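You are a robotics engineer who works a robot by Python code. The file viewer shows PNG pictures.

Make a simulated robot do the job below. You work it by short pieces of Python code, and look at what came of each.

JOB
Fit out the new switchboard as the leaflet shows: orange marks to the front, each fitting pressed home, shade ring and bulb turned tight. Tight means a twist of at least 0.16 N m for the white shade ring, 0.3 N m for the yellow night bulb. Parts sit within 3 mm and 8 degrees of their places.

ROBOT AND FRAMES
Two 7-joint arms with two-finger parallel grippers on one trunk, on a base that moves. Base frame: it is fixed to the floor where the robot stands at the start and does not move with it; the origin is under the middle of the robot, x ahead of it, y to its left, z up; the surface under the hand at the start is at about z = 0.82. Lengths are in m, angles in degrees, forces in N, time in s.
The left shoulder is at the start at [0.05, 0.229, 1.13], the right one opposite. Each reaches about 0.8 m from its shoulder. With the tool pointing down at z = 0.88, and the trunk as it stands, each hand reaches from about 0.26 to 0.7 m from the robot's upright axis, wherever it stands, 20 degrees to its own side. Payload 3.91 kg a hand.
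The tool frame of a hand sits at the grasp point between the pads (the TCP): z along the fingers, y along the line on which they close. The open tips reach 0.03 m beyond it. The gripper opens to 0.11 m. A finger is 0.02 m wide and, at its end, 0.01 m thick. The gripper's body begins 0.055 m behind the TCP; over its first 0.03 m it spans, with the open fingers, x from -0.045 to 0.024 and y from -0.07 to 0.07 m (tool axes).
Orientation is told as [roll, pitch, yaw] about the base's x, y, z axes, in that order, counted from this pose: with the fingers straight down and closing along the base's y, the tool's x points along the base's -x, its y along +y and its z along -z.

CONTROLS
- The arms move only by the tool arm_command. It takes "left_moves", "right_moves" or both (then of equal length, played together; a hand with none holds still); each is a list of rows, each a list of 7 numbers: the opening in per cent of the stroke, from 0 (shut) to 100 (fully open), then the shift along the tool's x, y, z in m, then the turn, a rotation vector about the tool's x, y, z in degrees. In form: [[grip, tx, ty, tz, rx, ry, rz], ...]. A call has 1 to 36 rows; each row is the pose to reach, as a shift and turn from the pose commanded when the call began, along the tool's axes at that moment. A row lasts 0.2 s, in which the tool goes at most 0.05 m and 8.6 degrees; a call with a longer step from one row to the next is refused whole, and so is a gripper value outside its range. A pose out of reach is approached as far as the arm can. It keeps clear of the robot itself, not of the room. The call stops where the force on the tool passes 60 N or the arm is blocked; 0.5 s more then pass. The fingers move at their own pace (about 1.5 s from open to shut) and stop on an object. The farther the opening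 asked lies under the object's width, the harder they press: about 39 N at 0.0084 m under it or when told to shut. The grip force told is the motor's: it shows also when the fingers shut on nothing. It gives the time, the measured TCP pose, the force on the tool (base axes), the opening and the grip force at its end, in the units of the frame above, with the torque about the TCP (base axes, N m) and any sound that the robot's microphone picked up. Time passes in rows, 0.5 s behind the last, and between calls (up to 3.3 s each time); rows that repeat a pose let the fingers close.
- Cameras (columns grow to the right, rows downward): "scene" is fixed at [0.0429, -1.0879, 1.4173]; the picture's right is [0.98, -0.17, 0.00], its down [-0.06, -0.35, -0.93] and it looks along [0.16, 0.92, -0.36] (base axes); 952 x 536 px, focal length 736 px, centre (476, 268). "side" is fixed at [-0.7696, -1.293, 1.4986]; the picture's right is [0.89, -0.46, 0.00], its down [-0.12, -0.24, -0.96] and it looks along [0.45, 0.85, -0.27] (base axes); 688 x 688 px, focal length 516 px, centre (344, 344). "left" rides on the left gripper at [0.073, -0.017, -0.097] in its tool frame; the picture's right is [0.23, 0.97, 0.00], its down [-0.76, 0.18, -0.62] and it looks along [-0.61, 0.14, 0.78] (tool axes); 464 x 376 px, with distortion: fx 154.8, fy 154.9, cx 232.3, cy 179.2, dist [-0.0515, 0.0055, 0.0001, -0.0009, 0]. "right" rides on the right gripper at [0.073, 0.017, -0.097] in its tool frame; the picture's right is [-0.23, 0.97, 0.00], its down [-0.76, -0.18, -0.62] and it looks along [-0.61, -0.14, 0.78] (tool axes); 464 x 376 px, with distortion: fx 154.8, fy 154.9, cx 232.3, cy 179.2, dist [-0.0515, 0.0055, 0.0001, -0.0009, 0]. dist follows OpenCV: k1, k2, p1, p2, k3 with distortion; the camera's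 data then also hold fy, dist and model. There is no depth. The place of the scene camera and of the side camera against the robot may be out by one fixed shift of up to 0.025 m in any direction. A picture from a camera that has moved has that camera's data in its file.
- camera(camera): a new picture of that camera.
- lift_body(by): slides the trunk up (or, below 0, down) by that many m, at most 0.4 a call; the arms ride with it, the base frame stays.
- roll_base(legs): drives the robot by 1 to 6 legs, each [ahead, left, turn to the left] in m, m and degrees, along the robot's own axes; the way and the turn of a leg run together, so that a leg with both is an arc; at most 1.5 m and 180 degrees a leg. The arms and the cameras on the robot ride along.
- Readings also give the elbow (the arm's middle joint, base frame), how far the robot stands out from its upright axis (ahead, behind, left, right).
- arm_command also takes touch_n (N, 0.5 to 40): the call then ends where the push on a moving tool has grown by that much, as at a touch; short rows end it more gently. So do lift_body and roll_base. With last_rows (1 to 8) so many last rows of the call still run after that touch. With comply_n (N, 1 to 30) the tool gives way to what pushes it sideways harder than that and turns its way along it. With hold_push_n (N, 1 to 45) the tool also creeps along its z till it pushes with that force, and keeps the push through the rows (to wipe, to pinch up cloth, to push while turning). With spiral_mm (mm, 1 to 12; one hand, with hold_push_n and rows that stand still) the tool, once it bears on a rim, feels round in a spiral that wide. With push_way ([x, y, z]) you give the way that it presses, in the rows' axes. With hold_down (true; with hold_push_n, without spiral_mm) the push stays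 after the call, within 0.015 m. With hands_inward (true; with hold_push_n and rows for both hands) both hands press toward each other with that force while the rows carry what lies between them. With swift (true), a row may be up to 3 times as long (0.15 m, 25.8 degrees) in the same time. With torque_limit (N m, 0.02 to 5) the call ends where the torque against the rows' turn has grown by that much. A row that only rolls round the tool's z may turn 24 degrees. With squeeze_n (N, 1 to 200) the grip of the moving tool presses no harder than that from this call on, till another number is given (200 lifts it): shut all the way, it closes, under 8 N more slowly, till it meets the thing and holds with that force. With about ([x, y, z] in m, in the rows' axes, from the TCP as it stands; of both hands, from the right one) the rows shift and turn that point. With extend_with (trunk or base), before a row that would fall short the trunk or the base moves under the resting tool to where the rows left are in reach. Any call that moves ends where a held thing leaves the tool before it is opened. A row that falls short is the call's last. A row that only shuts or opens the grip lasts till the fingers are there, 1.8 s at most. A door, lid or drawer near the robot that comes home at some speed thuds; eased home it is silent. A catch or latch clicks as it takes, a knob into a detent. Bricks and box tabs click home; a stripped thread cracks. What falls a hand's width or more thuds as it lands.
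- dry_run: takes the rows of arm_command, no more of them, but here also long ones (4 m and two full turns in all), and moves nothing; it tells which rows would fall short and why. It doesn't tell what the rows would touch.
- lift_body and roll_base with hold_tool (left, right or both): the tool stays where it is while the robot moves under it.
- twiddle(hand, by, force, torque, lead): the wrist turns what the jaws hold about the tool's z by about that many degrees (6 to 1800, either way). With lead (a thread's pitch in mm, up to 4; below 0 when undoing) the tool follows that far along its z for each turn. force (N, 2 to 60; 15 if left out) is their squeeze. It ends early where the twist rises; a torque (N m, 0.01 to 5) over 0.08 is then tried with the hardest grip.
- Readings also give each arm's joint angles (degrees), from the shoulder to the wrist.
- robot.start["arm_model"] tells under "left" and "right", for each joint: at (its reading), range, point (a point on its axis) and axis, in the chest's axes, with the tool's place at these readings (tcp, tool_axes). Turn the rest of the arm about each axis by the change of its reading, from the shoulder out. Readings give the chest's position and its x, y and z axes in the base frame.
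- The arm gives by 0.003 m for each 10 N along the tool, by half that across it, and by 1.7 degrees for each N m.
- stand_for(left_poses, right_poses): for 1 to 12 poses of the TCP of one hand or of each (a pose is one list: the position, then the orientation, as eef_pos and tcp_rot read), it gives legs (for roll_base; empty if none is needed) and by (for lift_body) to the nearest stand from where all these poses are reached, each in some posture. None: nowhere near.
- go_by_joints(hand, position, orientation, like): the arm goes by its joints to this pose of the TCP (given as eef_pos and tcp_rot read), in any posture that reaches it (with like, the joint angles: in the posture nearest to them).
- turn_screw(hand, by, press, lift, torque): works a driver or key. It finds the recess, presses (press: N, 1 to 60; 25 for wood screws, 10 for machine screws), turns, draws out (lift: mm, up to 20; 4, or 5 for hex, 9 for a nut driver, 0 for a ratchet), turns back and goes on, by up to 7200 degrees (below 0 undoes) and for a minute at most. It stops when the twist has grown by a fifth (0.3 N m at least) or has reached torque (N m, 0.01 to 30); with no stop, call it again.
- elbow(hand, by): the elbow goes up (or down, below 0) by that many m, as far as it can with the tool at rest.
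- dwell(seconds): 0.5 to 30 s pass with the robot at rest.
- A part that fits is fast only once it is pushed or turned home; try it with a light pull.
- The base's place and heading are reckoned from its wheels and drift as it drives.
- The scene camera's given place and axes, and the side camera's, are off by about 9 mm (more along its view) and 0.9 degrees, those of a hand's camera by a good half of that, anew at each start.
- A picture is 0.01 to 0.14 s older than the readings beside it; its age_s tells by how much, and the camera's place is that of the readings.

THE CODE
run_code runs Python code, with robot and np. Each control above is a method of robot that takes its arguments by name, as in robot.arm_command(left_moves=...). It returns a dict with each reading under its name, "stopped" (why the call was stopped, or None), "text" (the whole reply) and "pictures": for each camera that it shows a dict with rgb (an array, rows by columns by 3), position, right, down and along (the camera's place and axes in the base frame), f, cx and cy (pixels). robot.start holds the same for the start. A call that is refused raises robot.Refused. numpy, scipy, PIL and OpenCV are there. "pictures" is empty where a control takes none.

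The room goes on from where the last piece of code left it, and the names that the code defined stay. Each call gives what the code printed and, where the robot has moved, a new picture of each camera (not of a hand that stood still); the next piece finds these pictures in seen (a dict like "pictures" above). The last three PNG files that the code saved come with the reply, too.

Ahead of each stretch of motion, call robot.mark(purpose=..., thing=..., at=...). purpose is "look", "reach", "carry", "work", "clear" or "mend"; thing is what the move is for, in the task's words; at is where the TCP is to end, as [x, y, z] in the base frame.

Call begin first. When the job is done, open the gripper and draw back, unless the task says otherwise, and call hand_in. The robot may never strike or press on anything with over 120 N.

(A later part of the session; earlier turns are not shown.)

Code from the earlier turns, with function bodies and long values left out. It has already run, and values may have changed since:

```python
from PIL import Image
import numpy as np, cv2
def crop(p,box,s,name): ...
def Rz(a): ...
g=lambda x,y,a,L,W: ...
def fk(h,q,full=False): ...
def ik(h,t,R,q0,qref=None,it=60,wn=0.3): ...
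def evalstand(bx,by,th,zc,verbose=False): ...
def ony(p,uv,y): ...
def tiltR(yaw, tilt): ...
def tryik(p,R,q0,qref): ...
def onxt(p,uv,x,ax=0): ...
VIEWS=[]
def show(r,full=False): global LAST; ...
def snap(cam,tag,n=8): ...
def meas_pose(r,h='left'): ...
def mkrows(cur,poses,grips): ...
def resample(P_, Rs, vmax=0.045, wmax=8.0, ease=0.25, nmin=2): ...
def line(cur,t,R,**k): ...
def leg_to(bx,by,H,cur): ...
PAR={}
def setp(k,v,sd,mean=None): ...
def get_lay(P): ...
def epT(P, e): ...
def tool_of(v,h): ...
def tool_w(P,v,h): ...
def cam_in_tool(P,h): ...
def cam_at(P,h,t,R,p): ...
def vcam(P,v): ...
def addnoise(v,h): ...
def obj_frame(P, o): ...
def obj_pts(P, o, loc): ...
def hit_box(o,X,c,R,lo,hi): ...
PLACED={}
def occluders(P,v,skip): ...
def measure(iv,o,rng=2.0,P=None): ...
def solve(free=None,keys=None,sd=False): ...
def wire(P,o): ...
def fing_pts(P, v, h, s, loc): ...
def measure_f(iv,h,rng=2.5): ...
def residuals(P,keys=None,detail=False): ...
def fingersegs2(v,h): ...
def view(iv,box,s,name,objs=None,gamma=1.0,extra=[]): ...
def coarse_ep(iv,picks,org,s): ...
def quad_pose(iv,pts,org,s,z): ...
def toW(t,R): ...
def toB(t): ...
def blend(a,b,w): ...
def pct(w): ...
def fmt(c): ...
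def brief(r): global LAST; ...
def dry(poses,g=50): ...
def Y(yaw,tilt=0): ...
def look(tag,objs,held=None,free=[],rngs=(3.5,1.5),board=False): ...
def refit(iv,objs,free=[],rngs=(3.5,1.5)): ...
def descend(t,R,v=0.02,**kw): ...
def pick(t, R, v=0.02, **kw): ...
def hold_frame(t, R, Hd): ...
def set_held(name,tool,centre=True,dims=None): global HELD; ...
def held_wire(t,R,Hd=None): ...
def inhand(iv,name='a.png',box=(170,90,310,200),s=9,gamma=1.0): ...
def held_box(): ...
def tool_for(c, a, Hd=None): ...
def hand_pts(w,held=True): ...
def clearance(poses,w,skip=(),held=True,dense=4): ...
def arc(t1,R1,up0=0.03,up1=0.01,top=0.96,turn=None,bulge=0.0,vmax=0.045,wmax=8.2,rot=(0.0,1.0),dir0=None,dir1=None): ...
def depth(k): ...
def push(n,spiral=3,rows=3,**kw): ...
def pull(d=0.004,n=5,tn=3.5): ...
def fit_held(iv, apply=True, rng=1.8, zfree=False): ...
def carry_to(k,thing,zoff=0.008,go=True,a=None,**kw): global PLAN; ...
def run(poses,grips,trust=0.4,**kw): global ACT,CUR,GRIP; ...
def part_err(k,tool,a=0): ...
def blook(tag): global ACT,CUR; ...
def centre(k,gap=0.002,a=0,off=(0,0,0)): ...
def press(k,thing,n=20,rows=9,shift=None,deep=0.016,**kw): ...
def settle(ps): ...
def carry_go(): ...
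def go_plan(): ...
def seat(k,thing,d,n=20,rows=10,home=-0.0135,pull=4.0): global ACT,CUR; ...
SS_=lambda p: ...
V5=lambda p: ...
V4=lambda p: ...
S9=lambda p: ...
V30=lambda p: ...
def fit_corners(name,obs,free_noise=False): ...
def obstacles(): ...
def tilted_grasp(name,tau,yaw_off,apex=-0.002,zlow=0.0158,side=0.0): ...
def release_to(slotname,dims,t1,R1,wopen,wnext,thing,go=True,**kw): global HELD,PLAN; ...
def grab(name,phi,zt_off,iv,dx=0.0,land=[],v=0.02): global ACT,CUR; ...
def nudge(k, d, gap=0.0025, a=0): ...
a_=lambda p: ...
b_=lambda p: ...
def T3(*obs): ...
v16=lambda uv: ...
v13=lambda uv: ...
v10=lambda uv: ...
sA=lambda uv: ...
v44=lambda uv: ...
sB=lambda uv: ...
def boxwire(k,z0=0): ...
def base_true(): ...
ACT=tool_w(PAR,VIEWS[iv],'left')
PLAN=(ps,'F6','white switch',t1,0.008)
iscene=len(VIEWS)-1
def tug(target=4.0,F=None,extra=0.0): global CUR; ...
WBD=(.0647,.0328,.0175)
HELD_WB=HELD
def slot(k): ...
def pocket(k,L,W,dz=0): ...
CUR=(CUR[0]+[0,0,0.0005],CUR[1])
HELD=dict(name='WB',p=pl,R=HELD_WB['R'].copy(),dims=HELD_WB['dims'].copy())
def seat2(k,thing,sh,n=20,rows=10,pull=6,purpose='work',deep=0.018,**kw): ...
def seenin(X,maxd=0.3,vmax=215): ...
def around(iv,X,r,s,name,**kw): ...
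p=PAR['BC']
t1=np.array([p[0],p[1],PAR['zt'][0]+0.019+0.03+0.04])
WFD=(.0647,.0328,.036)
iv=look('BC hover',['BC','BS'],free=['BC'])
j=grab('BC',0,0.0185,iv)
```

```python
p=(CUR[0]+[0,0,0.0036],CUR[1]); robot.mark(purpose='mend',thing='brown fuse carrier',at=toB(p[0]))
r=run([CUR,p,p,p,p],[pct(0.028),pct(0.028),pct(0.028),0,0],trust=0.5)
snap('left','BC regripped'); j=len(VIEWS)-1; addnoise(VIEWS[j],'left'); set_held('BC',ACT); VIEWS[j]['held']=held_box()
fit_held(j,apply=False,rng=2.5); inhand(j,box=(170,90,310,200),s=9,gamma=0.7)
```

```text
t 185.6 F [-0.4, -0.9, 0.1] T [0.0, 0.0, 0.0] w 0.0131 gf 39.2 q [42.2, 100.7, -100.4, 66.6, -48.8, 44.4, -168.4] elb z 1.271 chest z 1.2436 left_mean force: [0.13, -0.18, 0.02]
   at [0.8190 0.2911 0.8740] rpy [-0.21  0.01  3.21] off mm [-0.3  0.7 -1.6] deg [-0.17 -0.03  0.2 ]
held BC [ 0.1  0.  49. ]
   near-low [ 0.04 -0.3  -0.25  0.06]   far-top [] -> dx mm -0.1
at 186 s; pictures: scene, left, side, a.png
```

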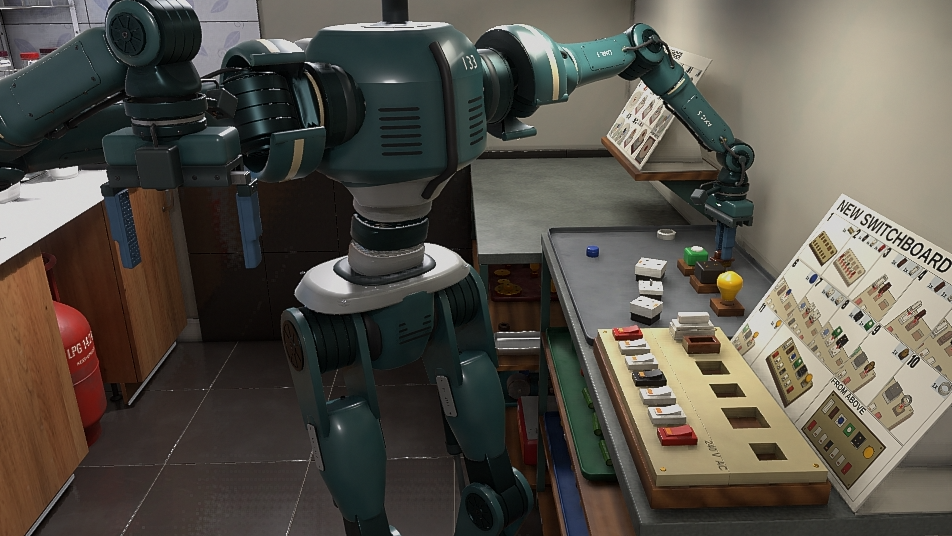

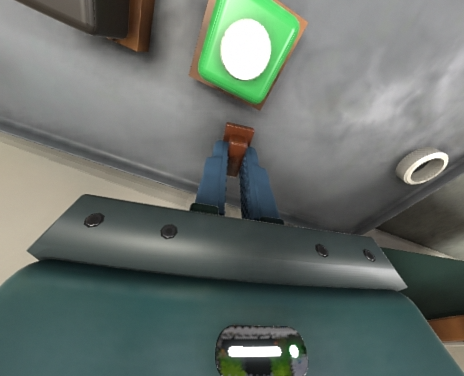

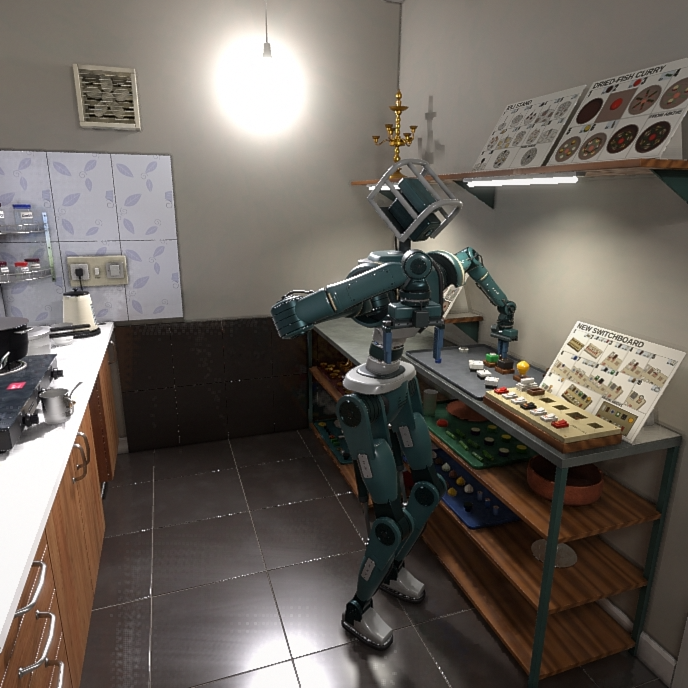

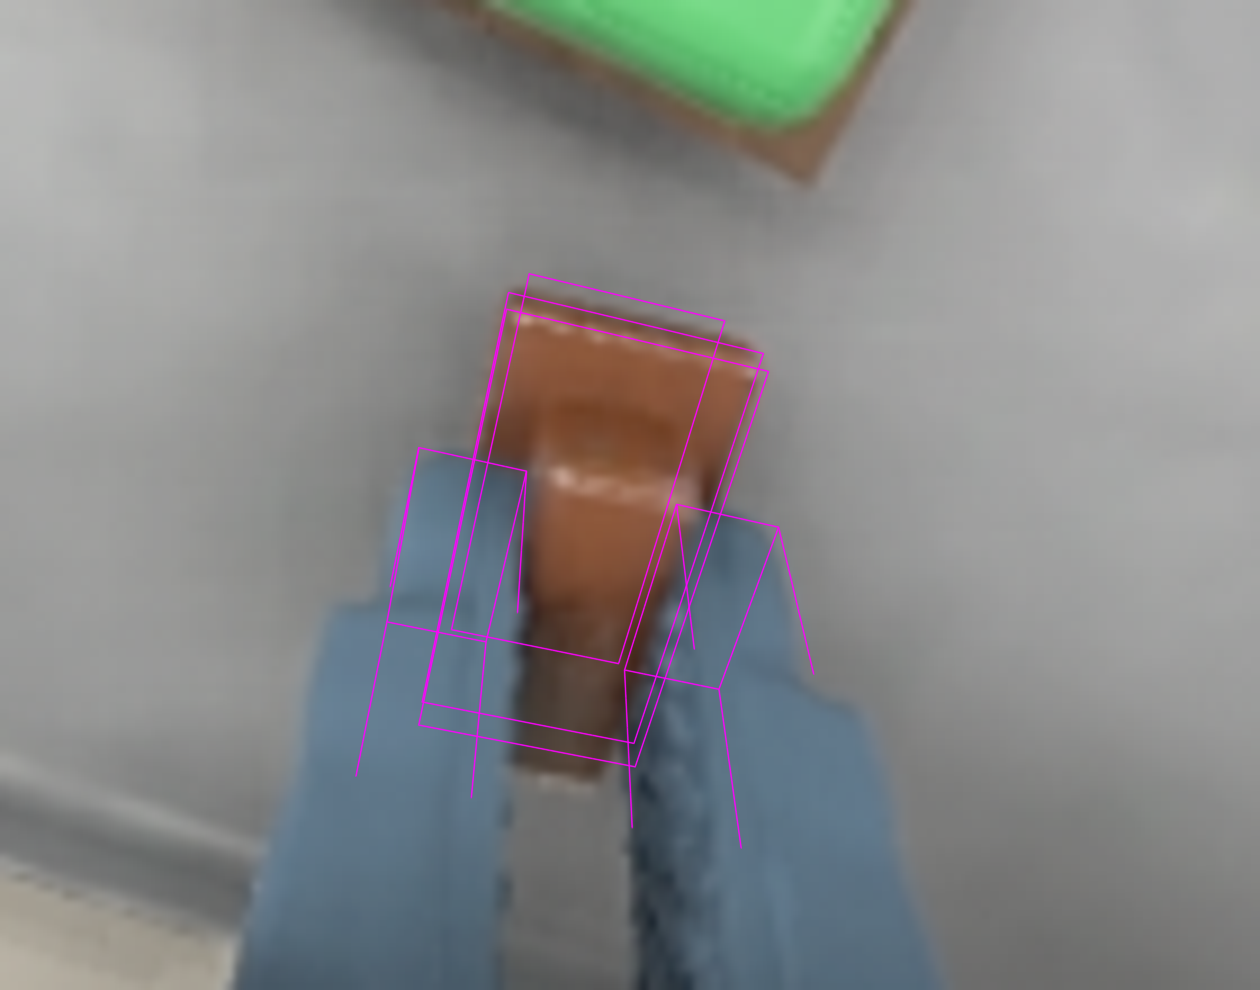

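```python
carry_to('BBp','brown fuse carrier',go=False,top=1.0,up0=0.06,up1=0.02,turn=-11,bulge=-0.02)
iv=carry_go(); d,rv=part_err('BBp',ACT); fit_held(iv,apply=False,rng=2.0)
if np.hypot(d[0],d[1])>0.0012:
    centre('BBp',gap=0.0035); iv=blook('BBp centred'); d,rv=part_err('BBp',ACT)
view(iv,(170,90,310,200),9,'a.png',objs=[],extra=held_wire(*ACT)+pocket('BBp',.0502,.0284)+pocket('BBp',.0365,.0165),gamma=0.8)
```

```text
17 {'R2': (7.3, 16), 'R1': (15.9, 16), 'GP': (22.0, 2), 'board': (24.8, 16), 'wall': (30.8, 1)} every row is in reach
t 189.7 F [1.0, 0.8, -0.7] T [-0.02, 0.01, -0.04] w 0.0131 gf 38.8 q [36.9, 58.8, -46.3, 113.8, -114.2, 95.4, -83.0] elb z 1.1175 chest z 1.2431
   at [0.5628 -0.1339 0.9434] rpy [-0.13  0.17 -8.21] off mm [-1.  -1.1  2.8] deg [-0.11  0.18 -0.1 ]
view 89 {'B': 4, 'R3': 16, 'R4': 16, 'R5': 16, 'R6': 1} (53, 0.32) noise mm [-1.4 -0.2  0.1] deg [ 0.04  0.01 -0.02]
   part vs BBp mm [-2.27 -1.73 10.91] deg [-0.1   0.18 -0.12]
   near-low [-0.7  -0.69 -0.68 -0.59]   far-top [] -> dx mm -0.69
t 190.4 F [-0.5, 0.2, -0.2] T [0.0, -0.02, 0.01] w 0.0131 gf 39.1 q [36.0, 59.1, -46.6, 113.3, -114.8, 94.1, -83.6] elb z 1.1143 chest z 1.2431
   at [0.5655 -0.1320 0.9363] rpy [-0.11  0.19 -8.2 ] off mm [1.6 0.7 0.2] deg [-0.06  0.17 -0.08]
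view 90 {'B': 4, 'R3': 16, 'R4': 16, 'R5': 14} (50, 0.25) noise mm [-1.8  0.2 -0.5] deg [ 0.02  0.01 -0.03]
   part vs BBp mm [-0.32  0.85  3.22] deg [-0.08  0.2  -0.12]
at 190 s; pictures: scene, left, side, a.png
```

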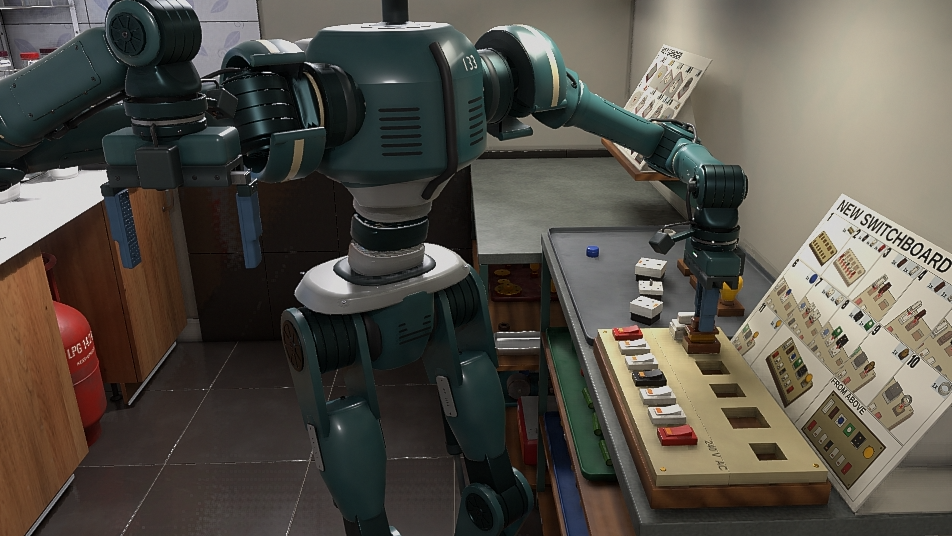

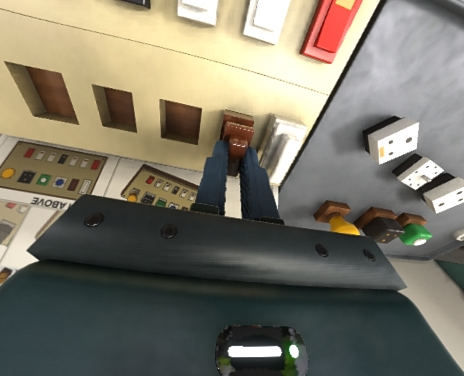

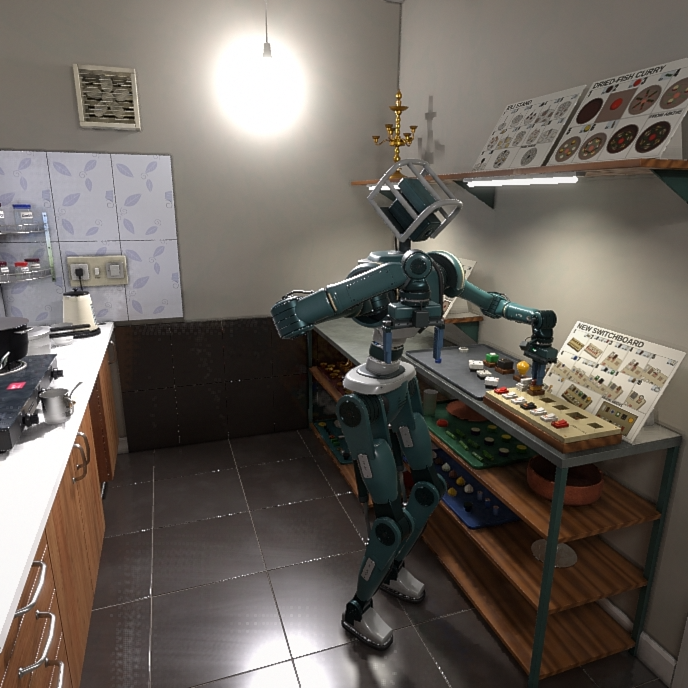

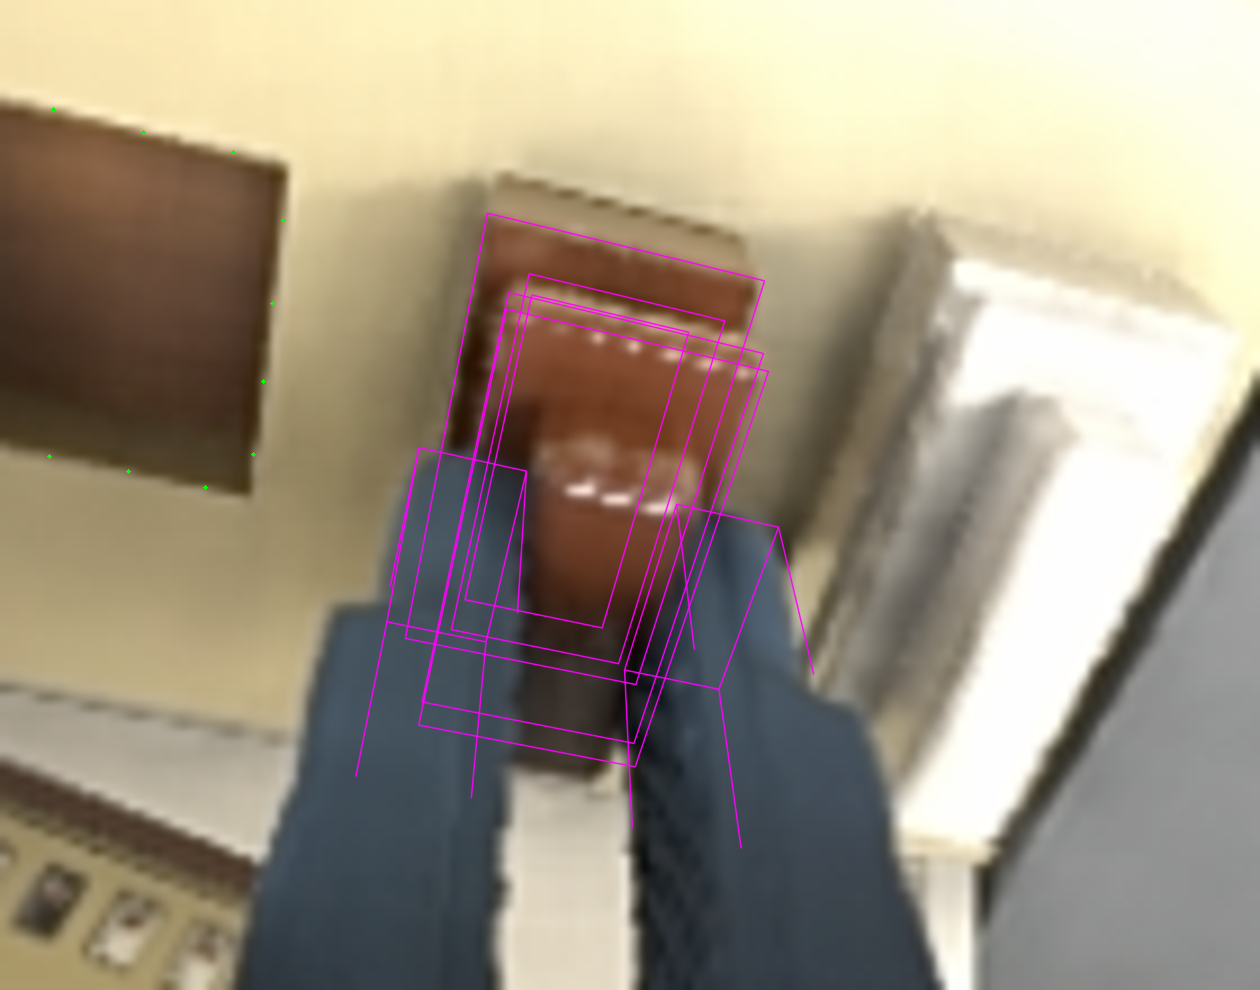

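```python
r,iv,d,f=seat2('BBp','brown fuse carrier',(-d[0]-0.0001,-d[1]+0.0003),rows=11,pull=0,squeeze_n=3)
view(iv,(170,90,310,200),9,'a.png',objs=[],extra=held_wire(*ACT)+pocket('BBp',.0502,.0284),gamma=0.8)
```

```text
t 192.8 F [1.4, 2.6, 19.1] T [0.17, 0.02, 0.02] w 0.014 gf 6.2 q [35.0, 58.3, -47.7, 111.8, -116.7, 92.2, -84.1] elb z 1.1092 chest z 1.2439 left_mean force: [1.26, 2.58, 15.02] heard: snap
   at [0.5659 -0.1334 0.9219] rpy [-0.01 -0.21 -8.13] off mm [  2.   -1.1 -13.9] deg [-0.01 -0.26  0.01]
view 91 {'B': 4, 'R3': 16, 'R4': 16, 'R5': 12} (48, 0.24) noise mm [-1.7  0.6 -0.6] deg [-0.02  0.01  0.02]
   part vs BBp mm [  0.67  -0.05 -11.35] deg [-0.03 -0.21  0.  ]
at 193 s; pictures: scene, left, side, a.png
```

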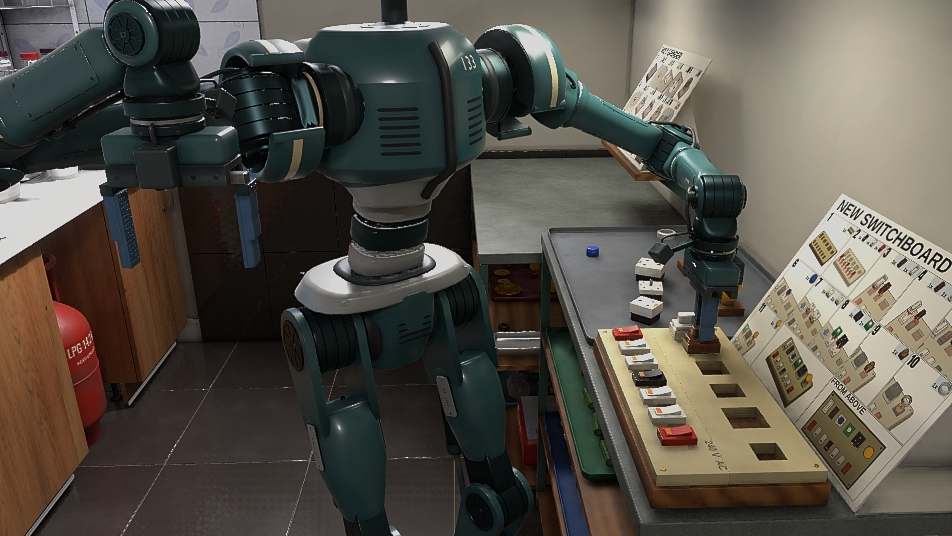

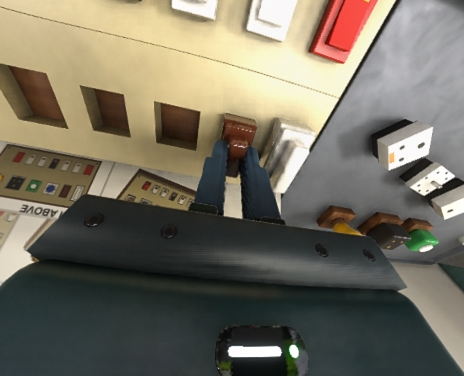

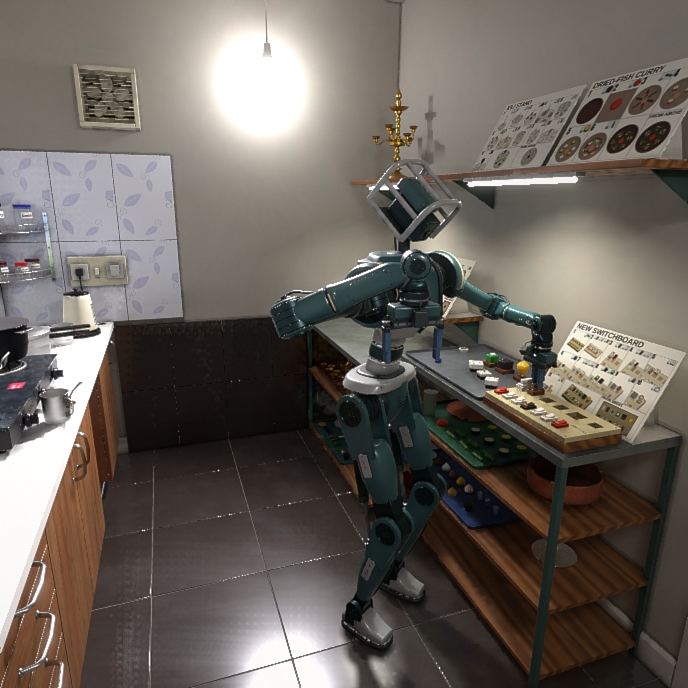

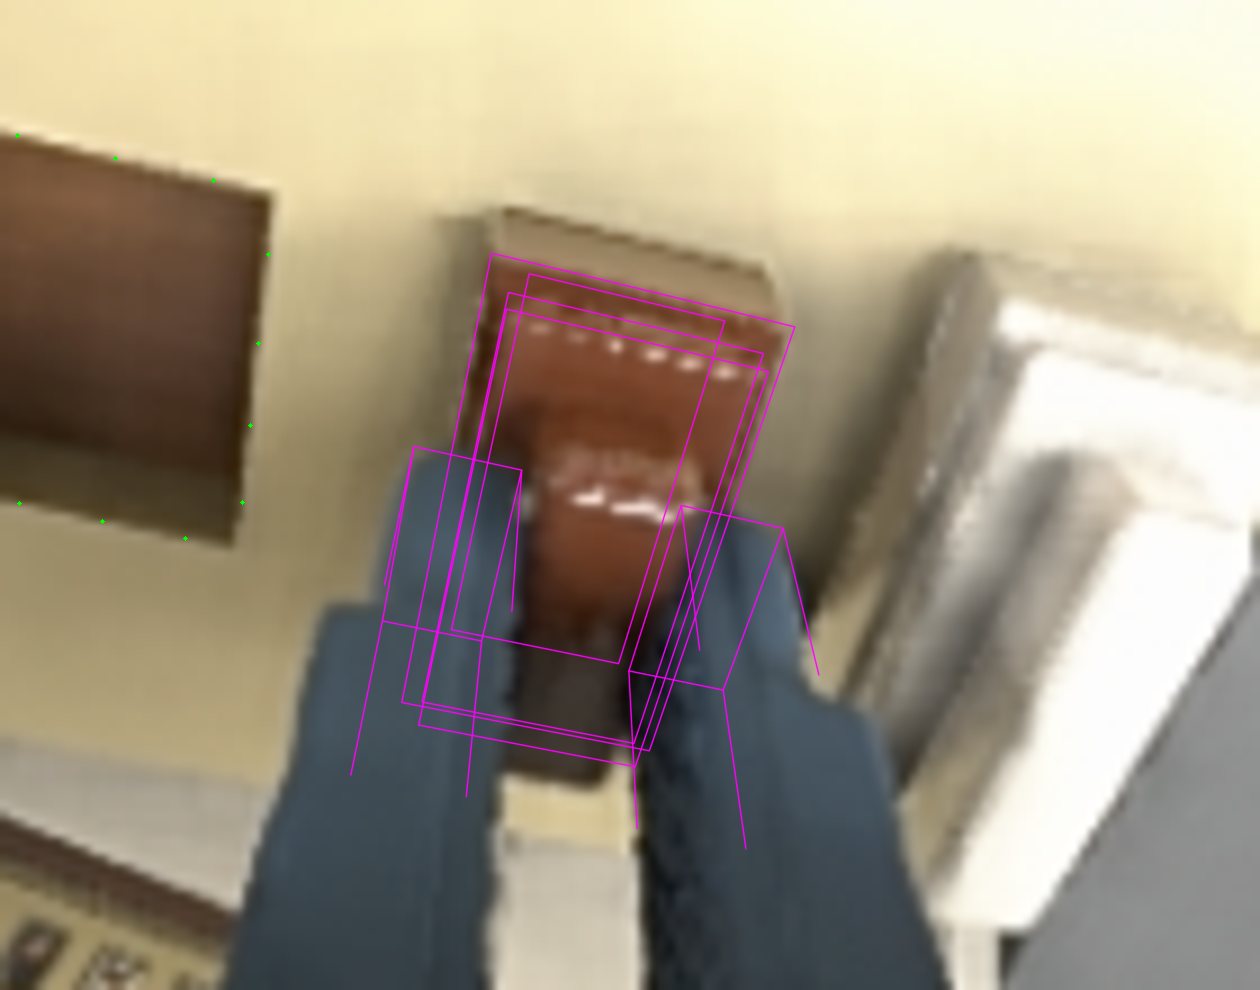

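```python
f,rise=tug(6,F=r['left_force'][2]); print(LAST['left_grip_force'],[l for l in LAST['text'].split('\n') if 'heard' in l])
iv=blook('BBp pulled'); d,rv=part_err('BBp',ACT)
for o in seenin(np.r_[PAR['RG'][:2],0.85],0.2): print(o)
crop(VIEWS[iscene]['p'],(630,272,672,305),24,'a.png')
```

```text
t 193.7 F [1.0, -0.5, -0.5] T [0.02, -0.03, 0.03] w 0.0136 gf 5.0 q [35.3, 58.5, -47.6, 112.1, -116.2, 92.6, -84.0] elb z 1.1076 chest z 1.244 heard: pop
   at [0.5652 -0.1337 0.9230] rpy [ 0.02  0.12 -8.14] off mm [ 0.9 -0.9 -0.8] deg [ 0.06  0.1  -0.  ]
   pull -0.5 N, rose 1.1 mm
5.0 ['heard: pop']
view 92 {'B': 4, 'R3': 16, 'R4': 16, 'R5': 12} (48, 0.26) noise mm [-1.   0.6  0.2] deg [-0.01  0.   -0.01]
   part vs BBp mm [ 0.3  -0.25 -9.4 ] deg [ 0.    0.12 -0.04]
(56, 'RA gripped', [237.0, 213.0], 0.179)
(71, 'WC hover', [271.0, 181.0], 0.19)
(72, 'WC gripped', [277.0, 199.0], 0.17)
at 194 s; pictures: scene, side, a.png
```

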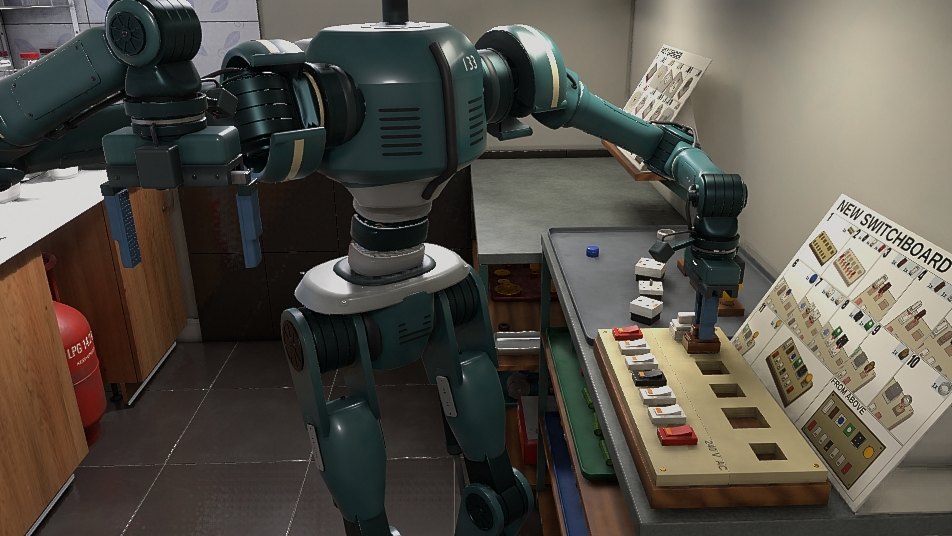

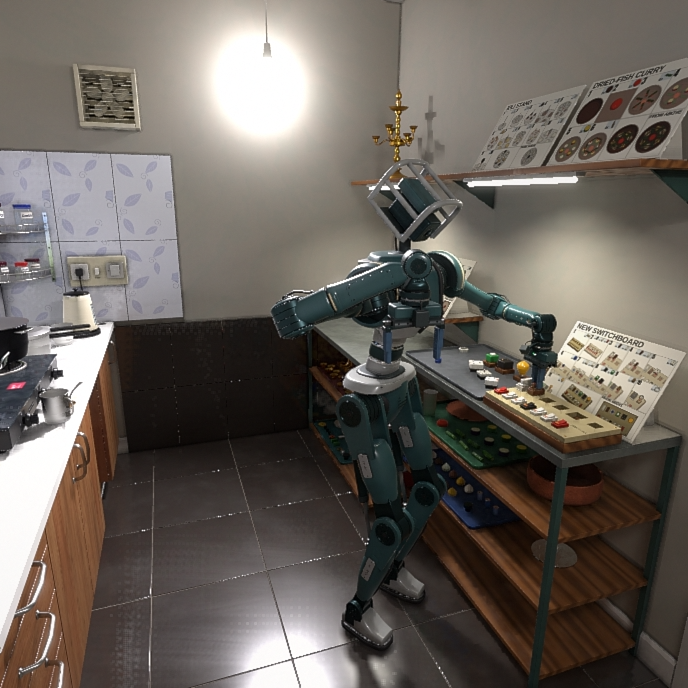

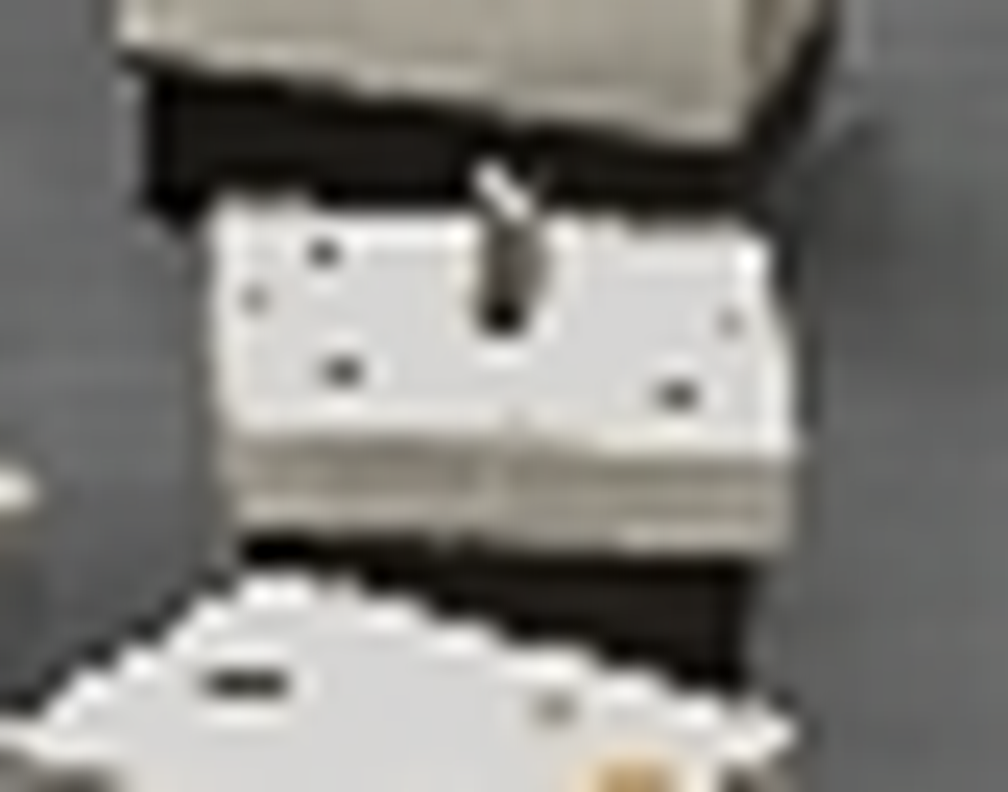

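```python
view(91,(200,100,280,190),12,'a.png',objs=[],extra=pocket('BBp',.0502,.0284)+pocket('R2',.0502,.0284),gamma=0.7)
view(92,(200,100,280,190),12,'b.png',objs=[],extra=pocket('BBp',.0502,.0284)+pocket('R2',.0502,.0284),gamma=0.7)
snap('scene','BC pulled'); isc=len(VIEWS)-1
A=[np.asarray(Image.fromarray(x['rgb']).crop((672,315,732,365)).resize((720,600),Image.LANCZOS)) for x in (VIEWS[79]['p'],VIEWS[isc]['p'])]
Image.fromarray((255*(np.hstack(A)/255.)**0.7).astype(np.uint8)).save('c.png'); print(VIEWS[79]['cam'])
```

```text
scene
at 194 s; pictures: a.png, b.png, c.png
```

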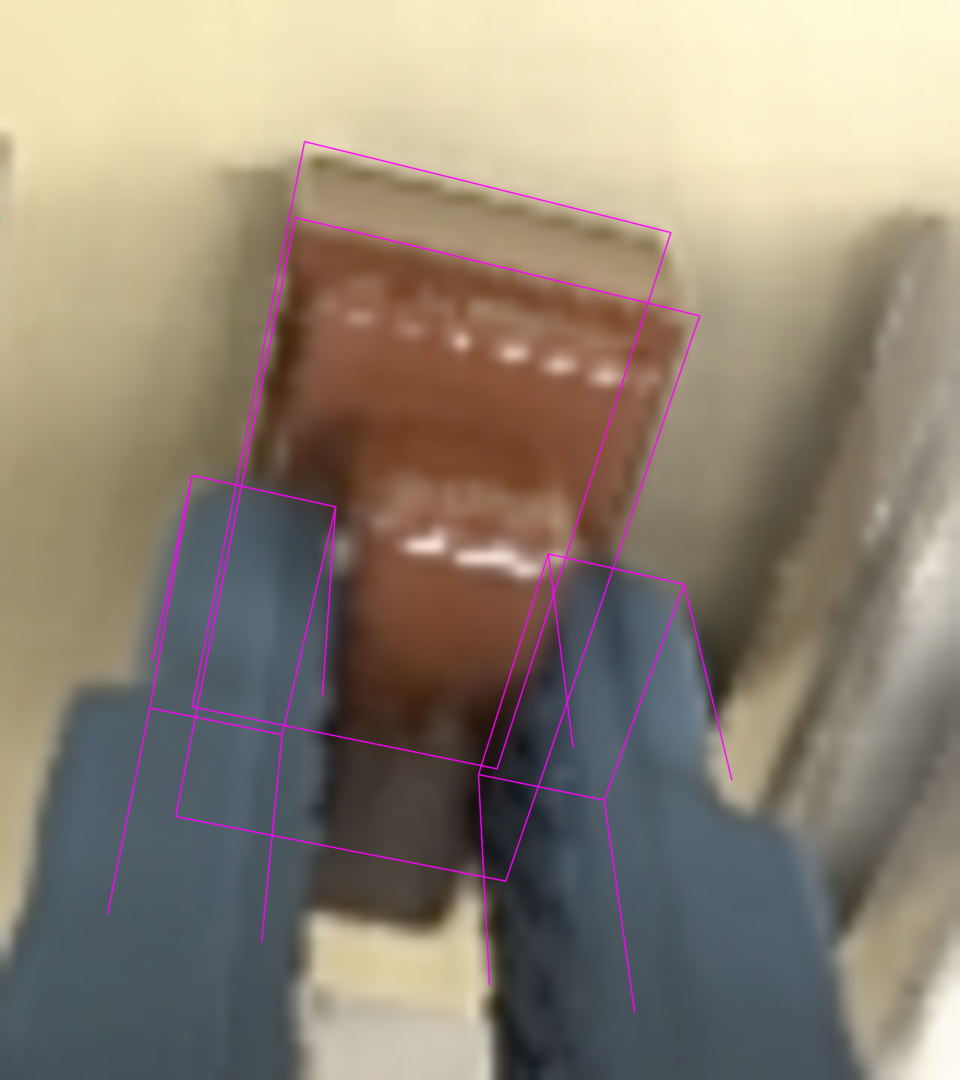

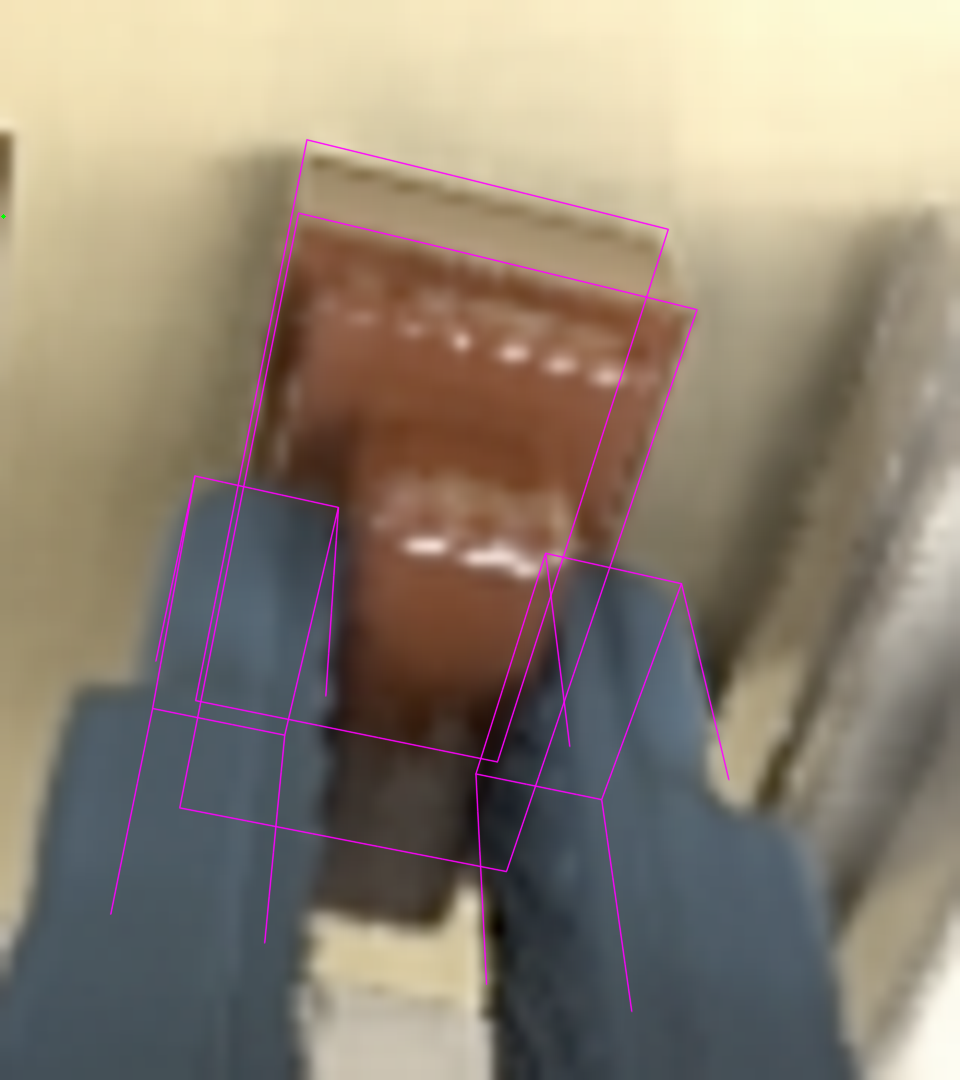

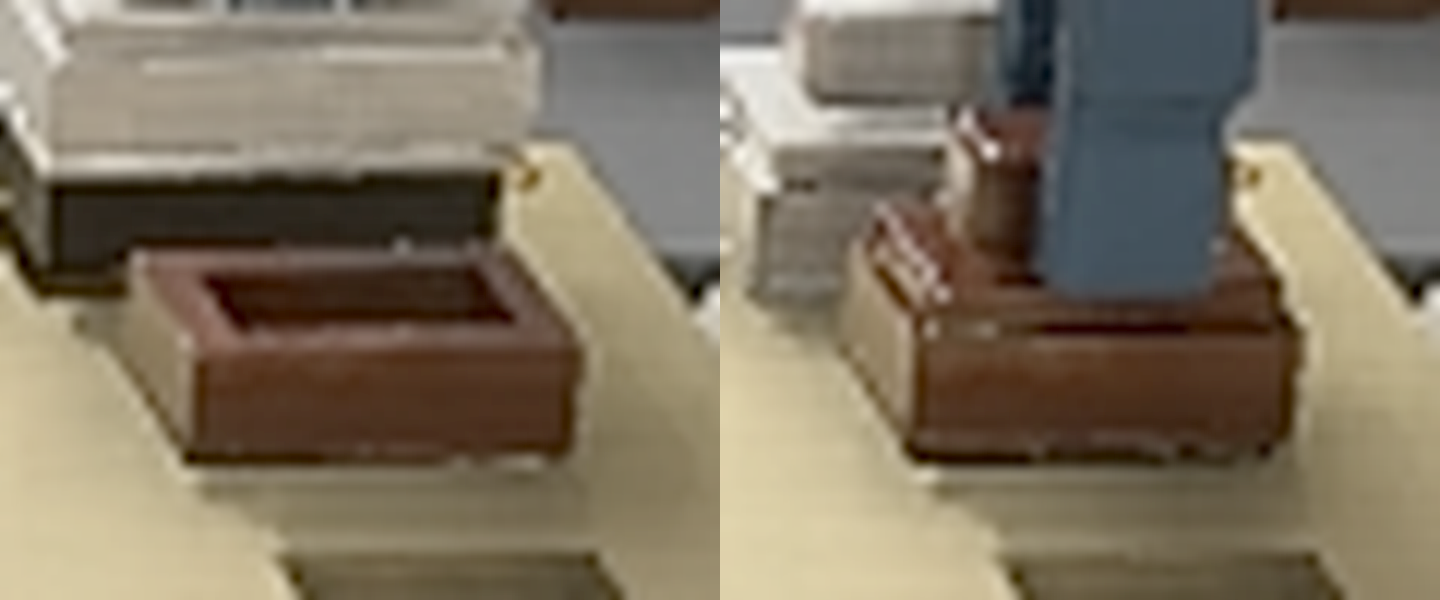

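```python
crop(VIEWS[iscene]['p'],(575,195,650,255),14,'a.png')
snap('scene','x'); crop(VIEWS[-1]['p'],(90,170,280,280),6,'b.png'); VIEWS.pop();
```

```text
at 194 s; pictures: a.png, b.png
```

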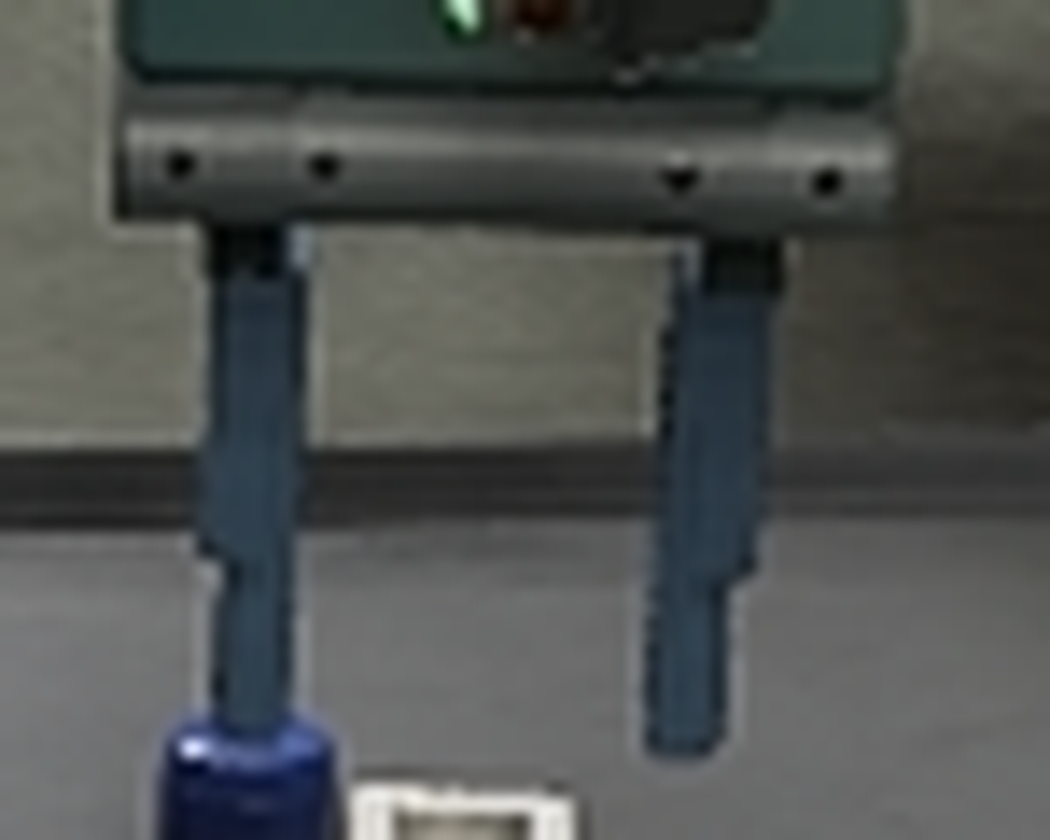

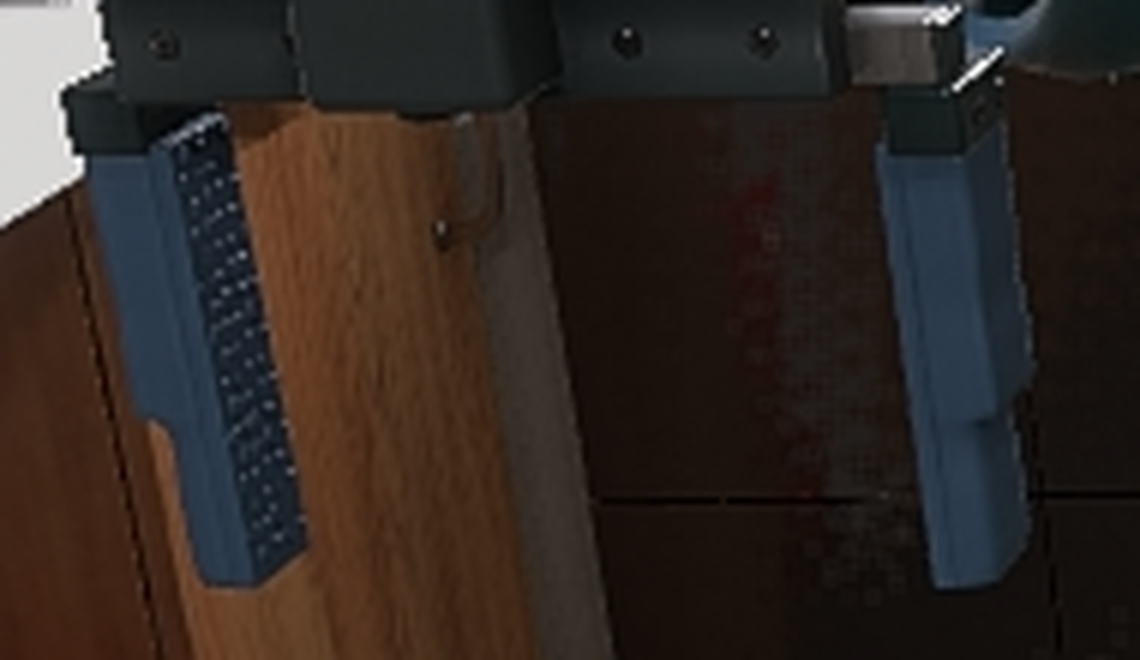

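```python
HELD_BC=HELD; PLACED['R1']=(PLACED['R1'][0],.0647,.0328,.021)
c,a=slot('R2'); t=np.array([c[0],c[1],c[2]+0.0032+0.03]); R=Y(a); HELD=None
robot.mark(purpose='mend',thing='brown fuse base',at=toB(t))
ps,fr=line(CUR,t,R,vmax=0.012); print(clearance(ps,0.0355))
r=run([CUR]+ps+[ps[-1]]*2,[pct(0.0355)]*(1+len(ps))+[0,0],trust=0.15,squeeze_n=200)
iv=blook('BB regrip')
pl=ACT[1].T@(c+Rz(a)@[0.0001,0,-0.0136]-ACT[0]); print(pl); pl[1]=0
HELD=dict(name='BB',p=pl,R=HELD_WB['R'].copy(),dims=PAR['dBB'].copy())
if abs(LAST['left_gripper_width']-0.0271)<0.001:
    ps=[(CUR[0]+[-0.0006*(z>0.02),0.0002,z],CUR[1]) for z in (0.005,0.015,0.030,0.042,0.044,0.034,0.024,0.0201,0.0201)]
    r=run(ps,0,trust=0.1)
    iv=blook('BB over again'); d,rv=part_err('R2',ACT)
fit_held(iv,apply=False); inhand(iv,box=(150,70,330,210),s=7,gamma=0.8)
```

```text
{'R1': (2.9, 1), 'board': (3.2, 3), 'R2': (3.5, 1), 'F2': (71.2, 3), 'F3': (71.3, 3)}
t 196.2 F [-0.5, 1.1, -0.1] T [0.0, -0.01, -0.01] w 0.0268 gf 39.0 q [33.4, 57.5, -49.1, 110.3, -118.7, 89.7, -84.5] elb z 1.1008 chest z 1.2441 left_mean force: [-0.03, 0.66, 0.14]
   at [0.5633 -0.1331 0.8996] rpy [-0.02  0.09 -8.13] off mm [-0.1 -0.3 -0.4] deg [-0.    0.09 -0.02]
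view 94 {'B': 3, 'R3': 13, 'R4': 16, 'R5': 7} (39, 0.25) noise mm [-1.2  0.4 -0.1] deg [ 0.02  0.01 -0.02]
[-1.51925771e-03 -9.44406550e-07  4.62502604e-02]
t 198.3 F [-0.7, 0.1, 0.5] T [0.0, 0.0, 0.0] w 0.0268 gf 38.8 q [35.2, 58.5, -48.3, 112.1, -116.5, 92.0, -83.7] elb z 1.1082 chest z 1.2441
   at [0.5631 -0.1333 0.9199] rpy [ 0.01  0.11 -8.13] off mm [ 1.6 -0.9  0.3] deg [ 0.03  0.1  -0.01]
view 95 {'B': 4, 'R3': 14, 'R4': 16, 'R5': 12} (46, 0.23) noise mm [-0.8  0.6 -0.1] deg [ 0.01  0.   -0.01]
   part vs R2 mm [0.23 0.01 6.72] deg [ 0.02  0.14 -0.02]
   near-low [-0.04 -0.09 -0.09 -0.1 ]   far-top [] -> dx mm -0.09
at 198 s; pictures: scene, left, side, a.png
```

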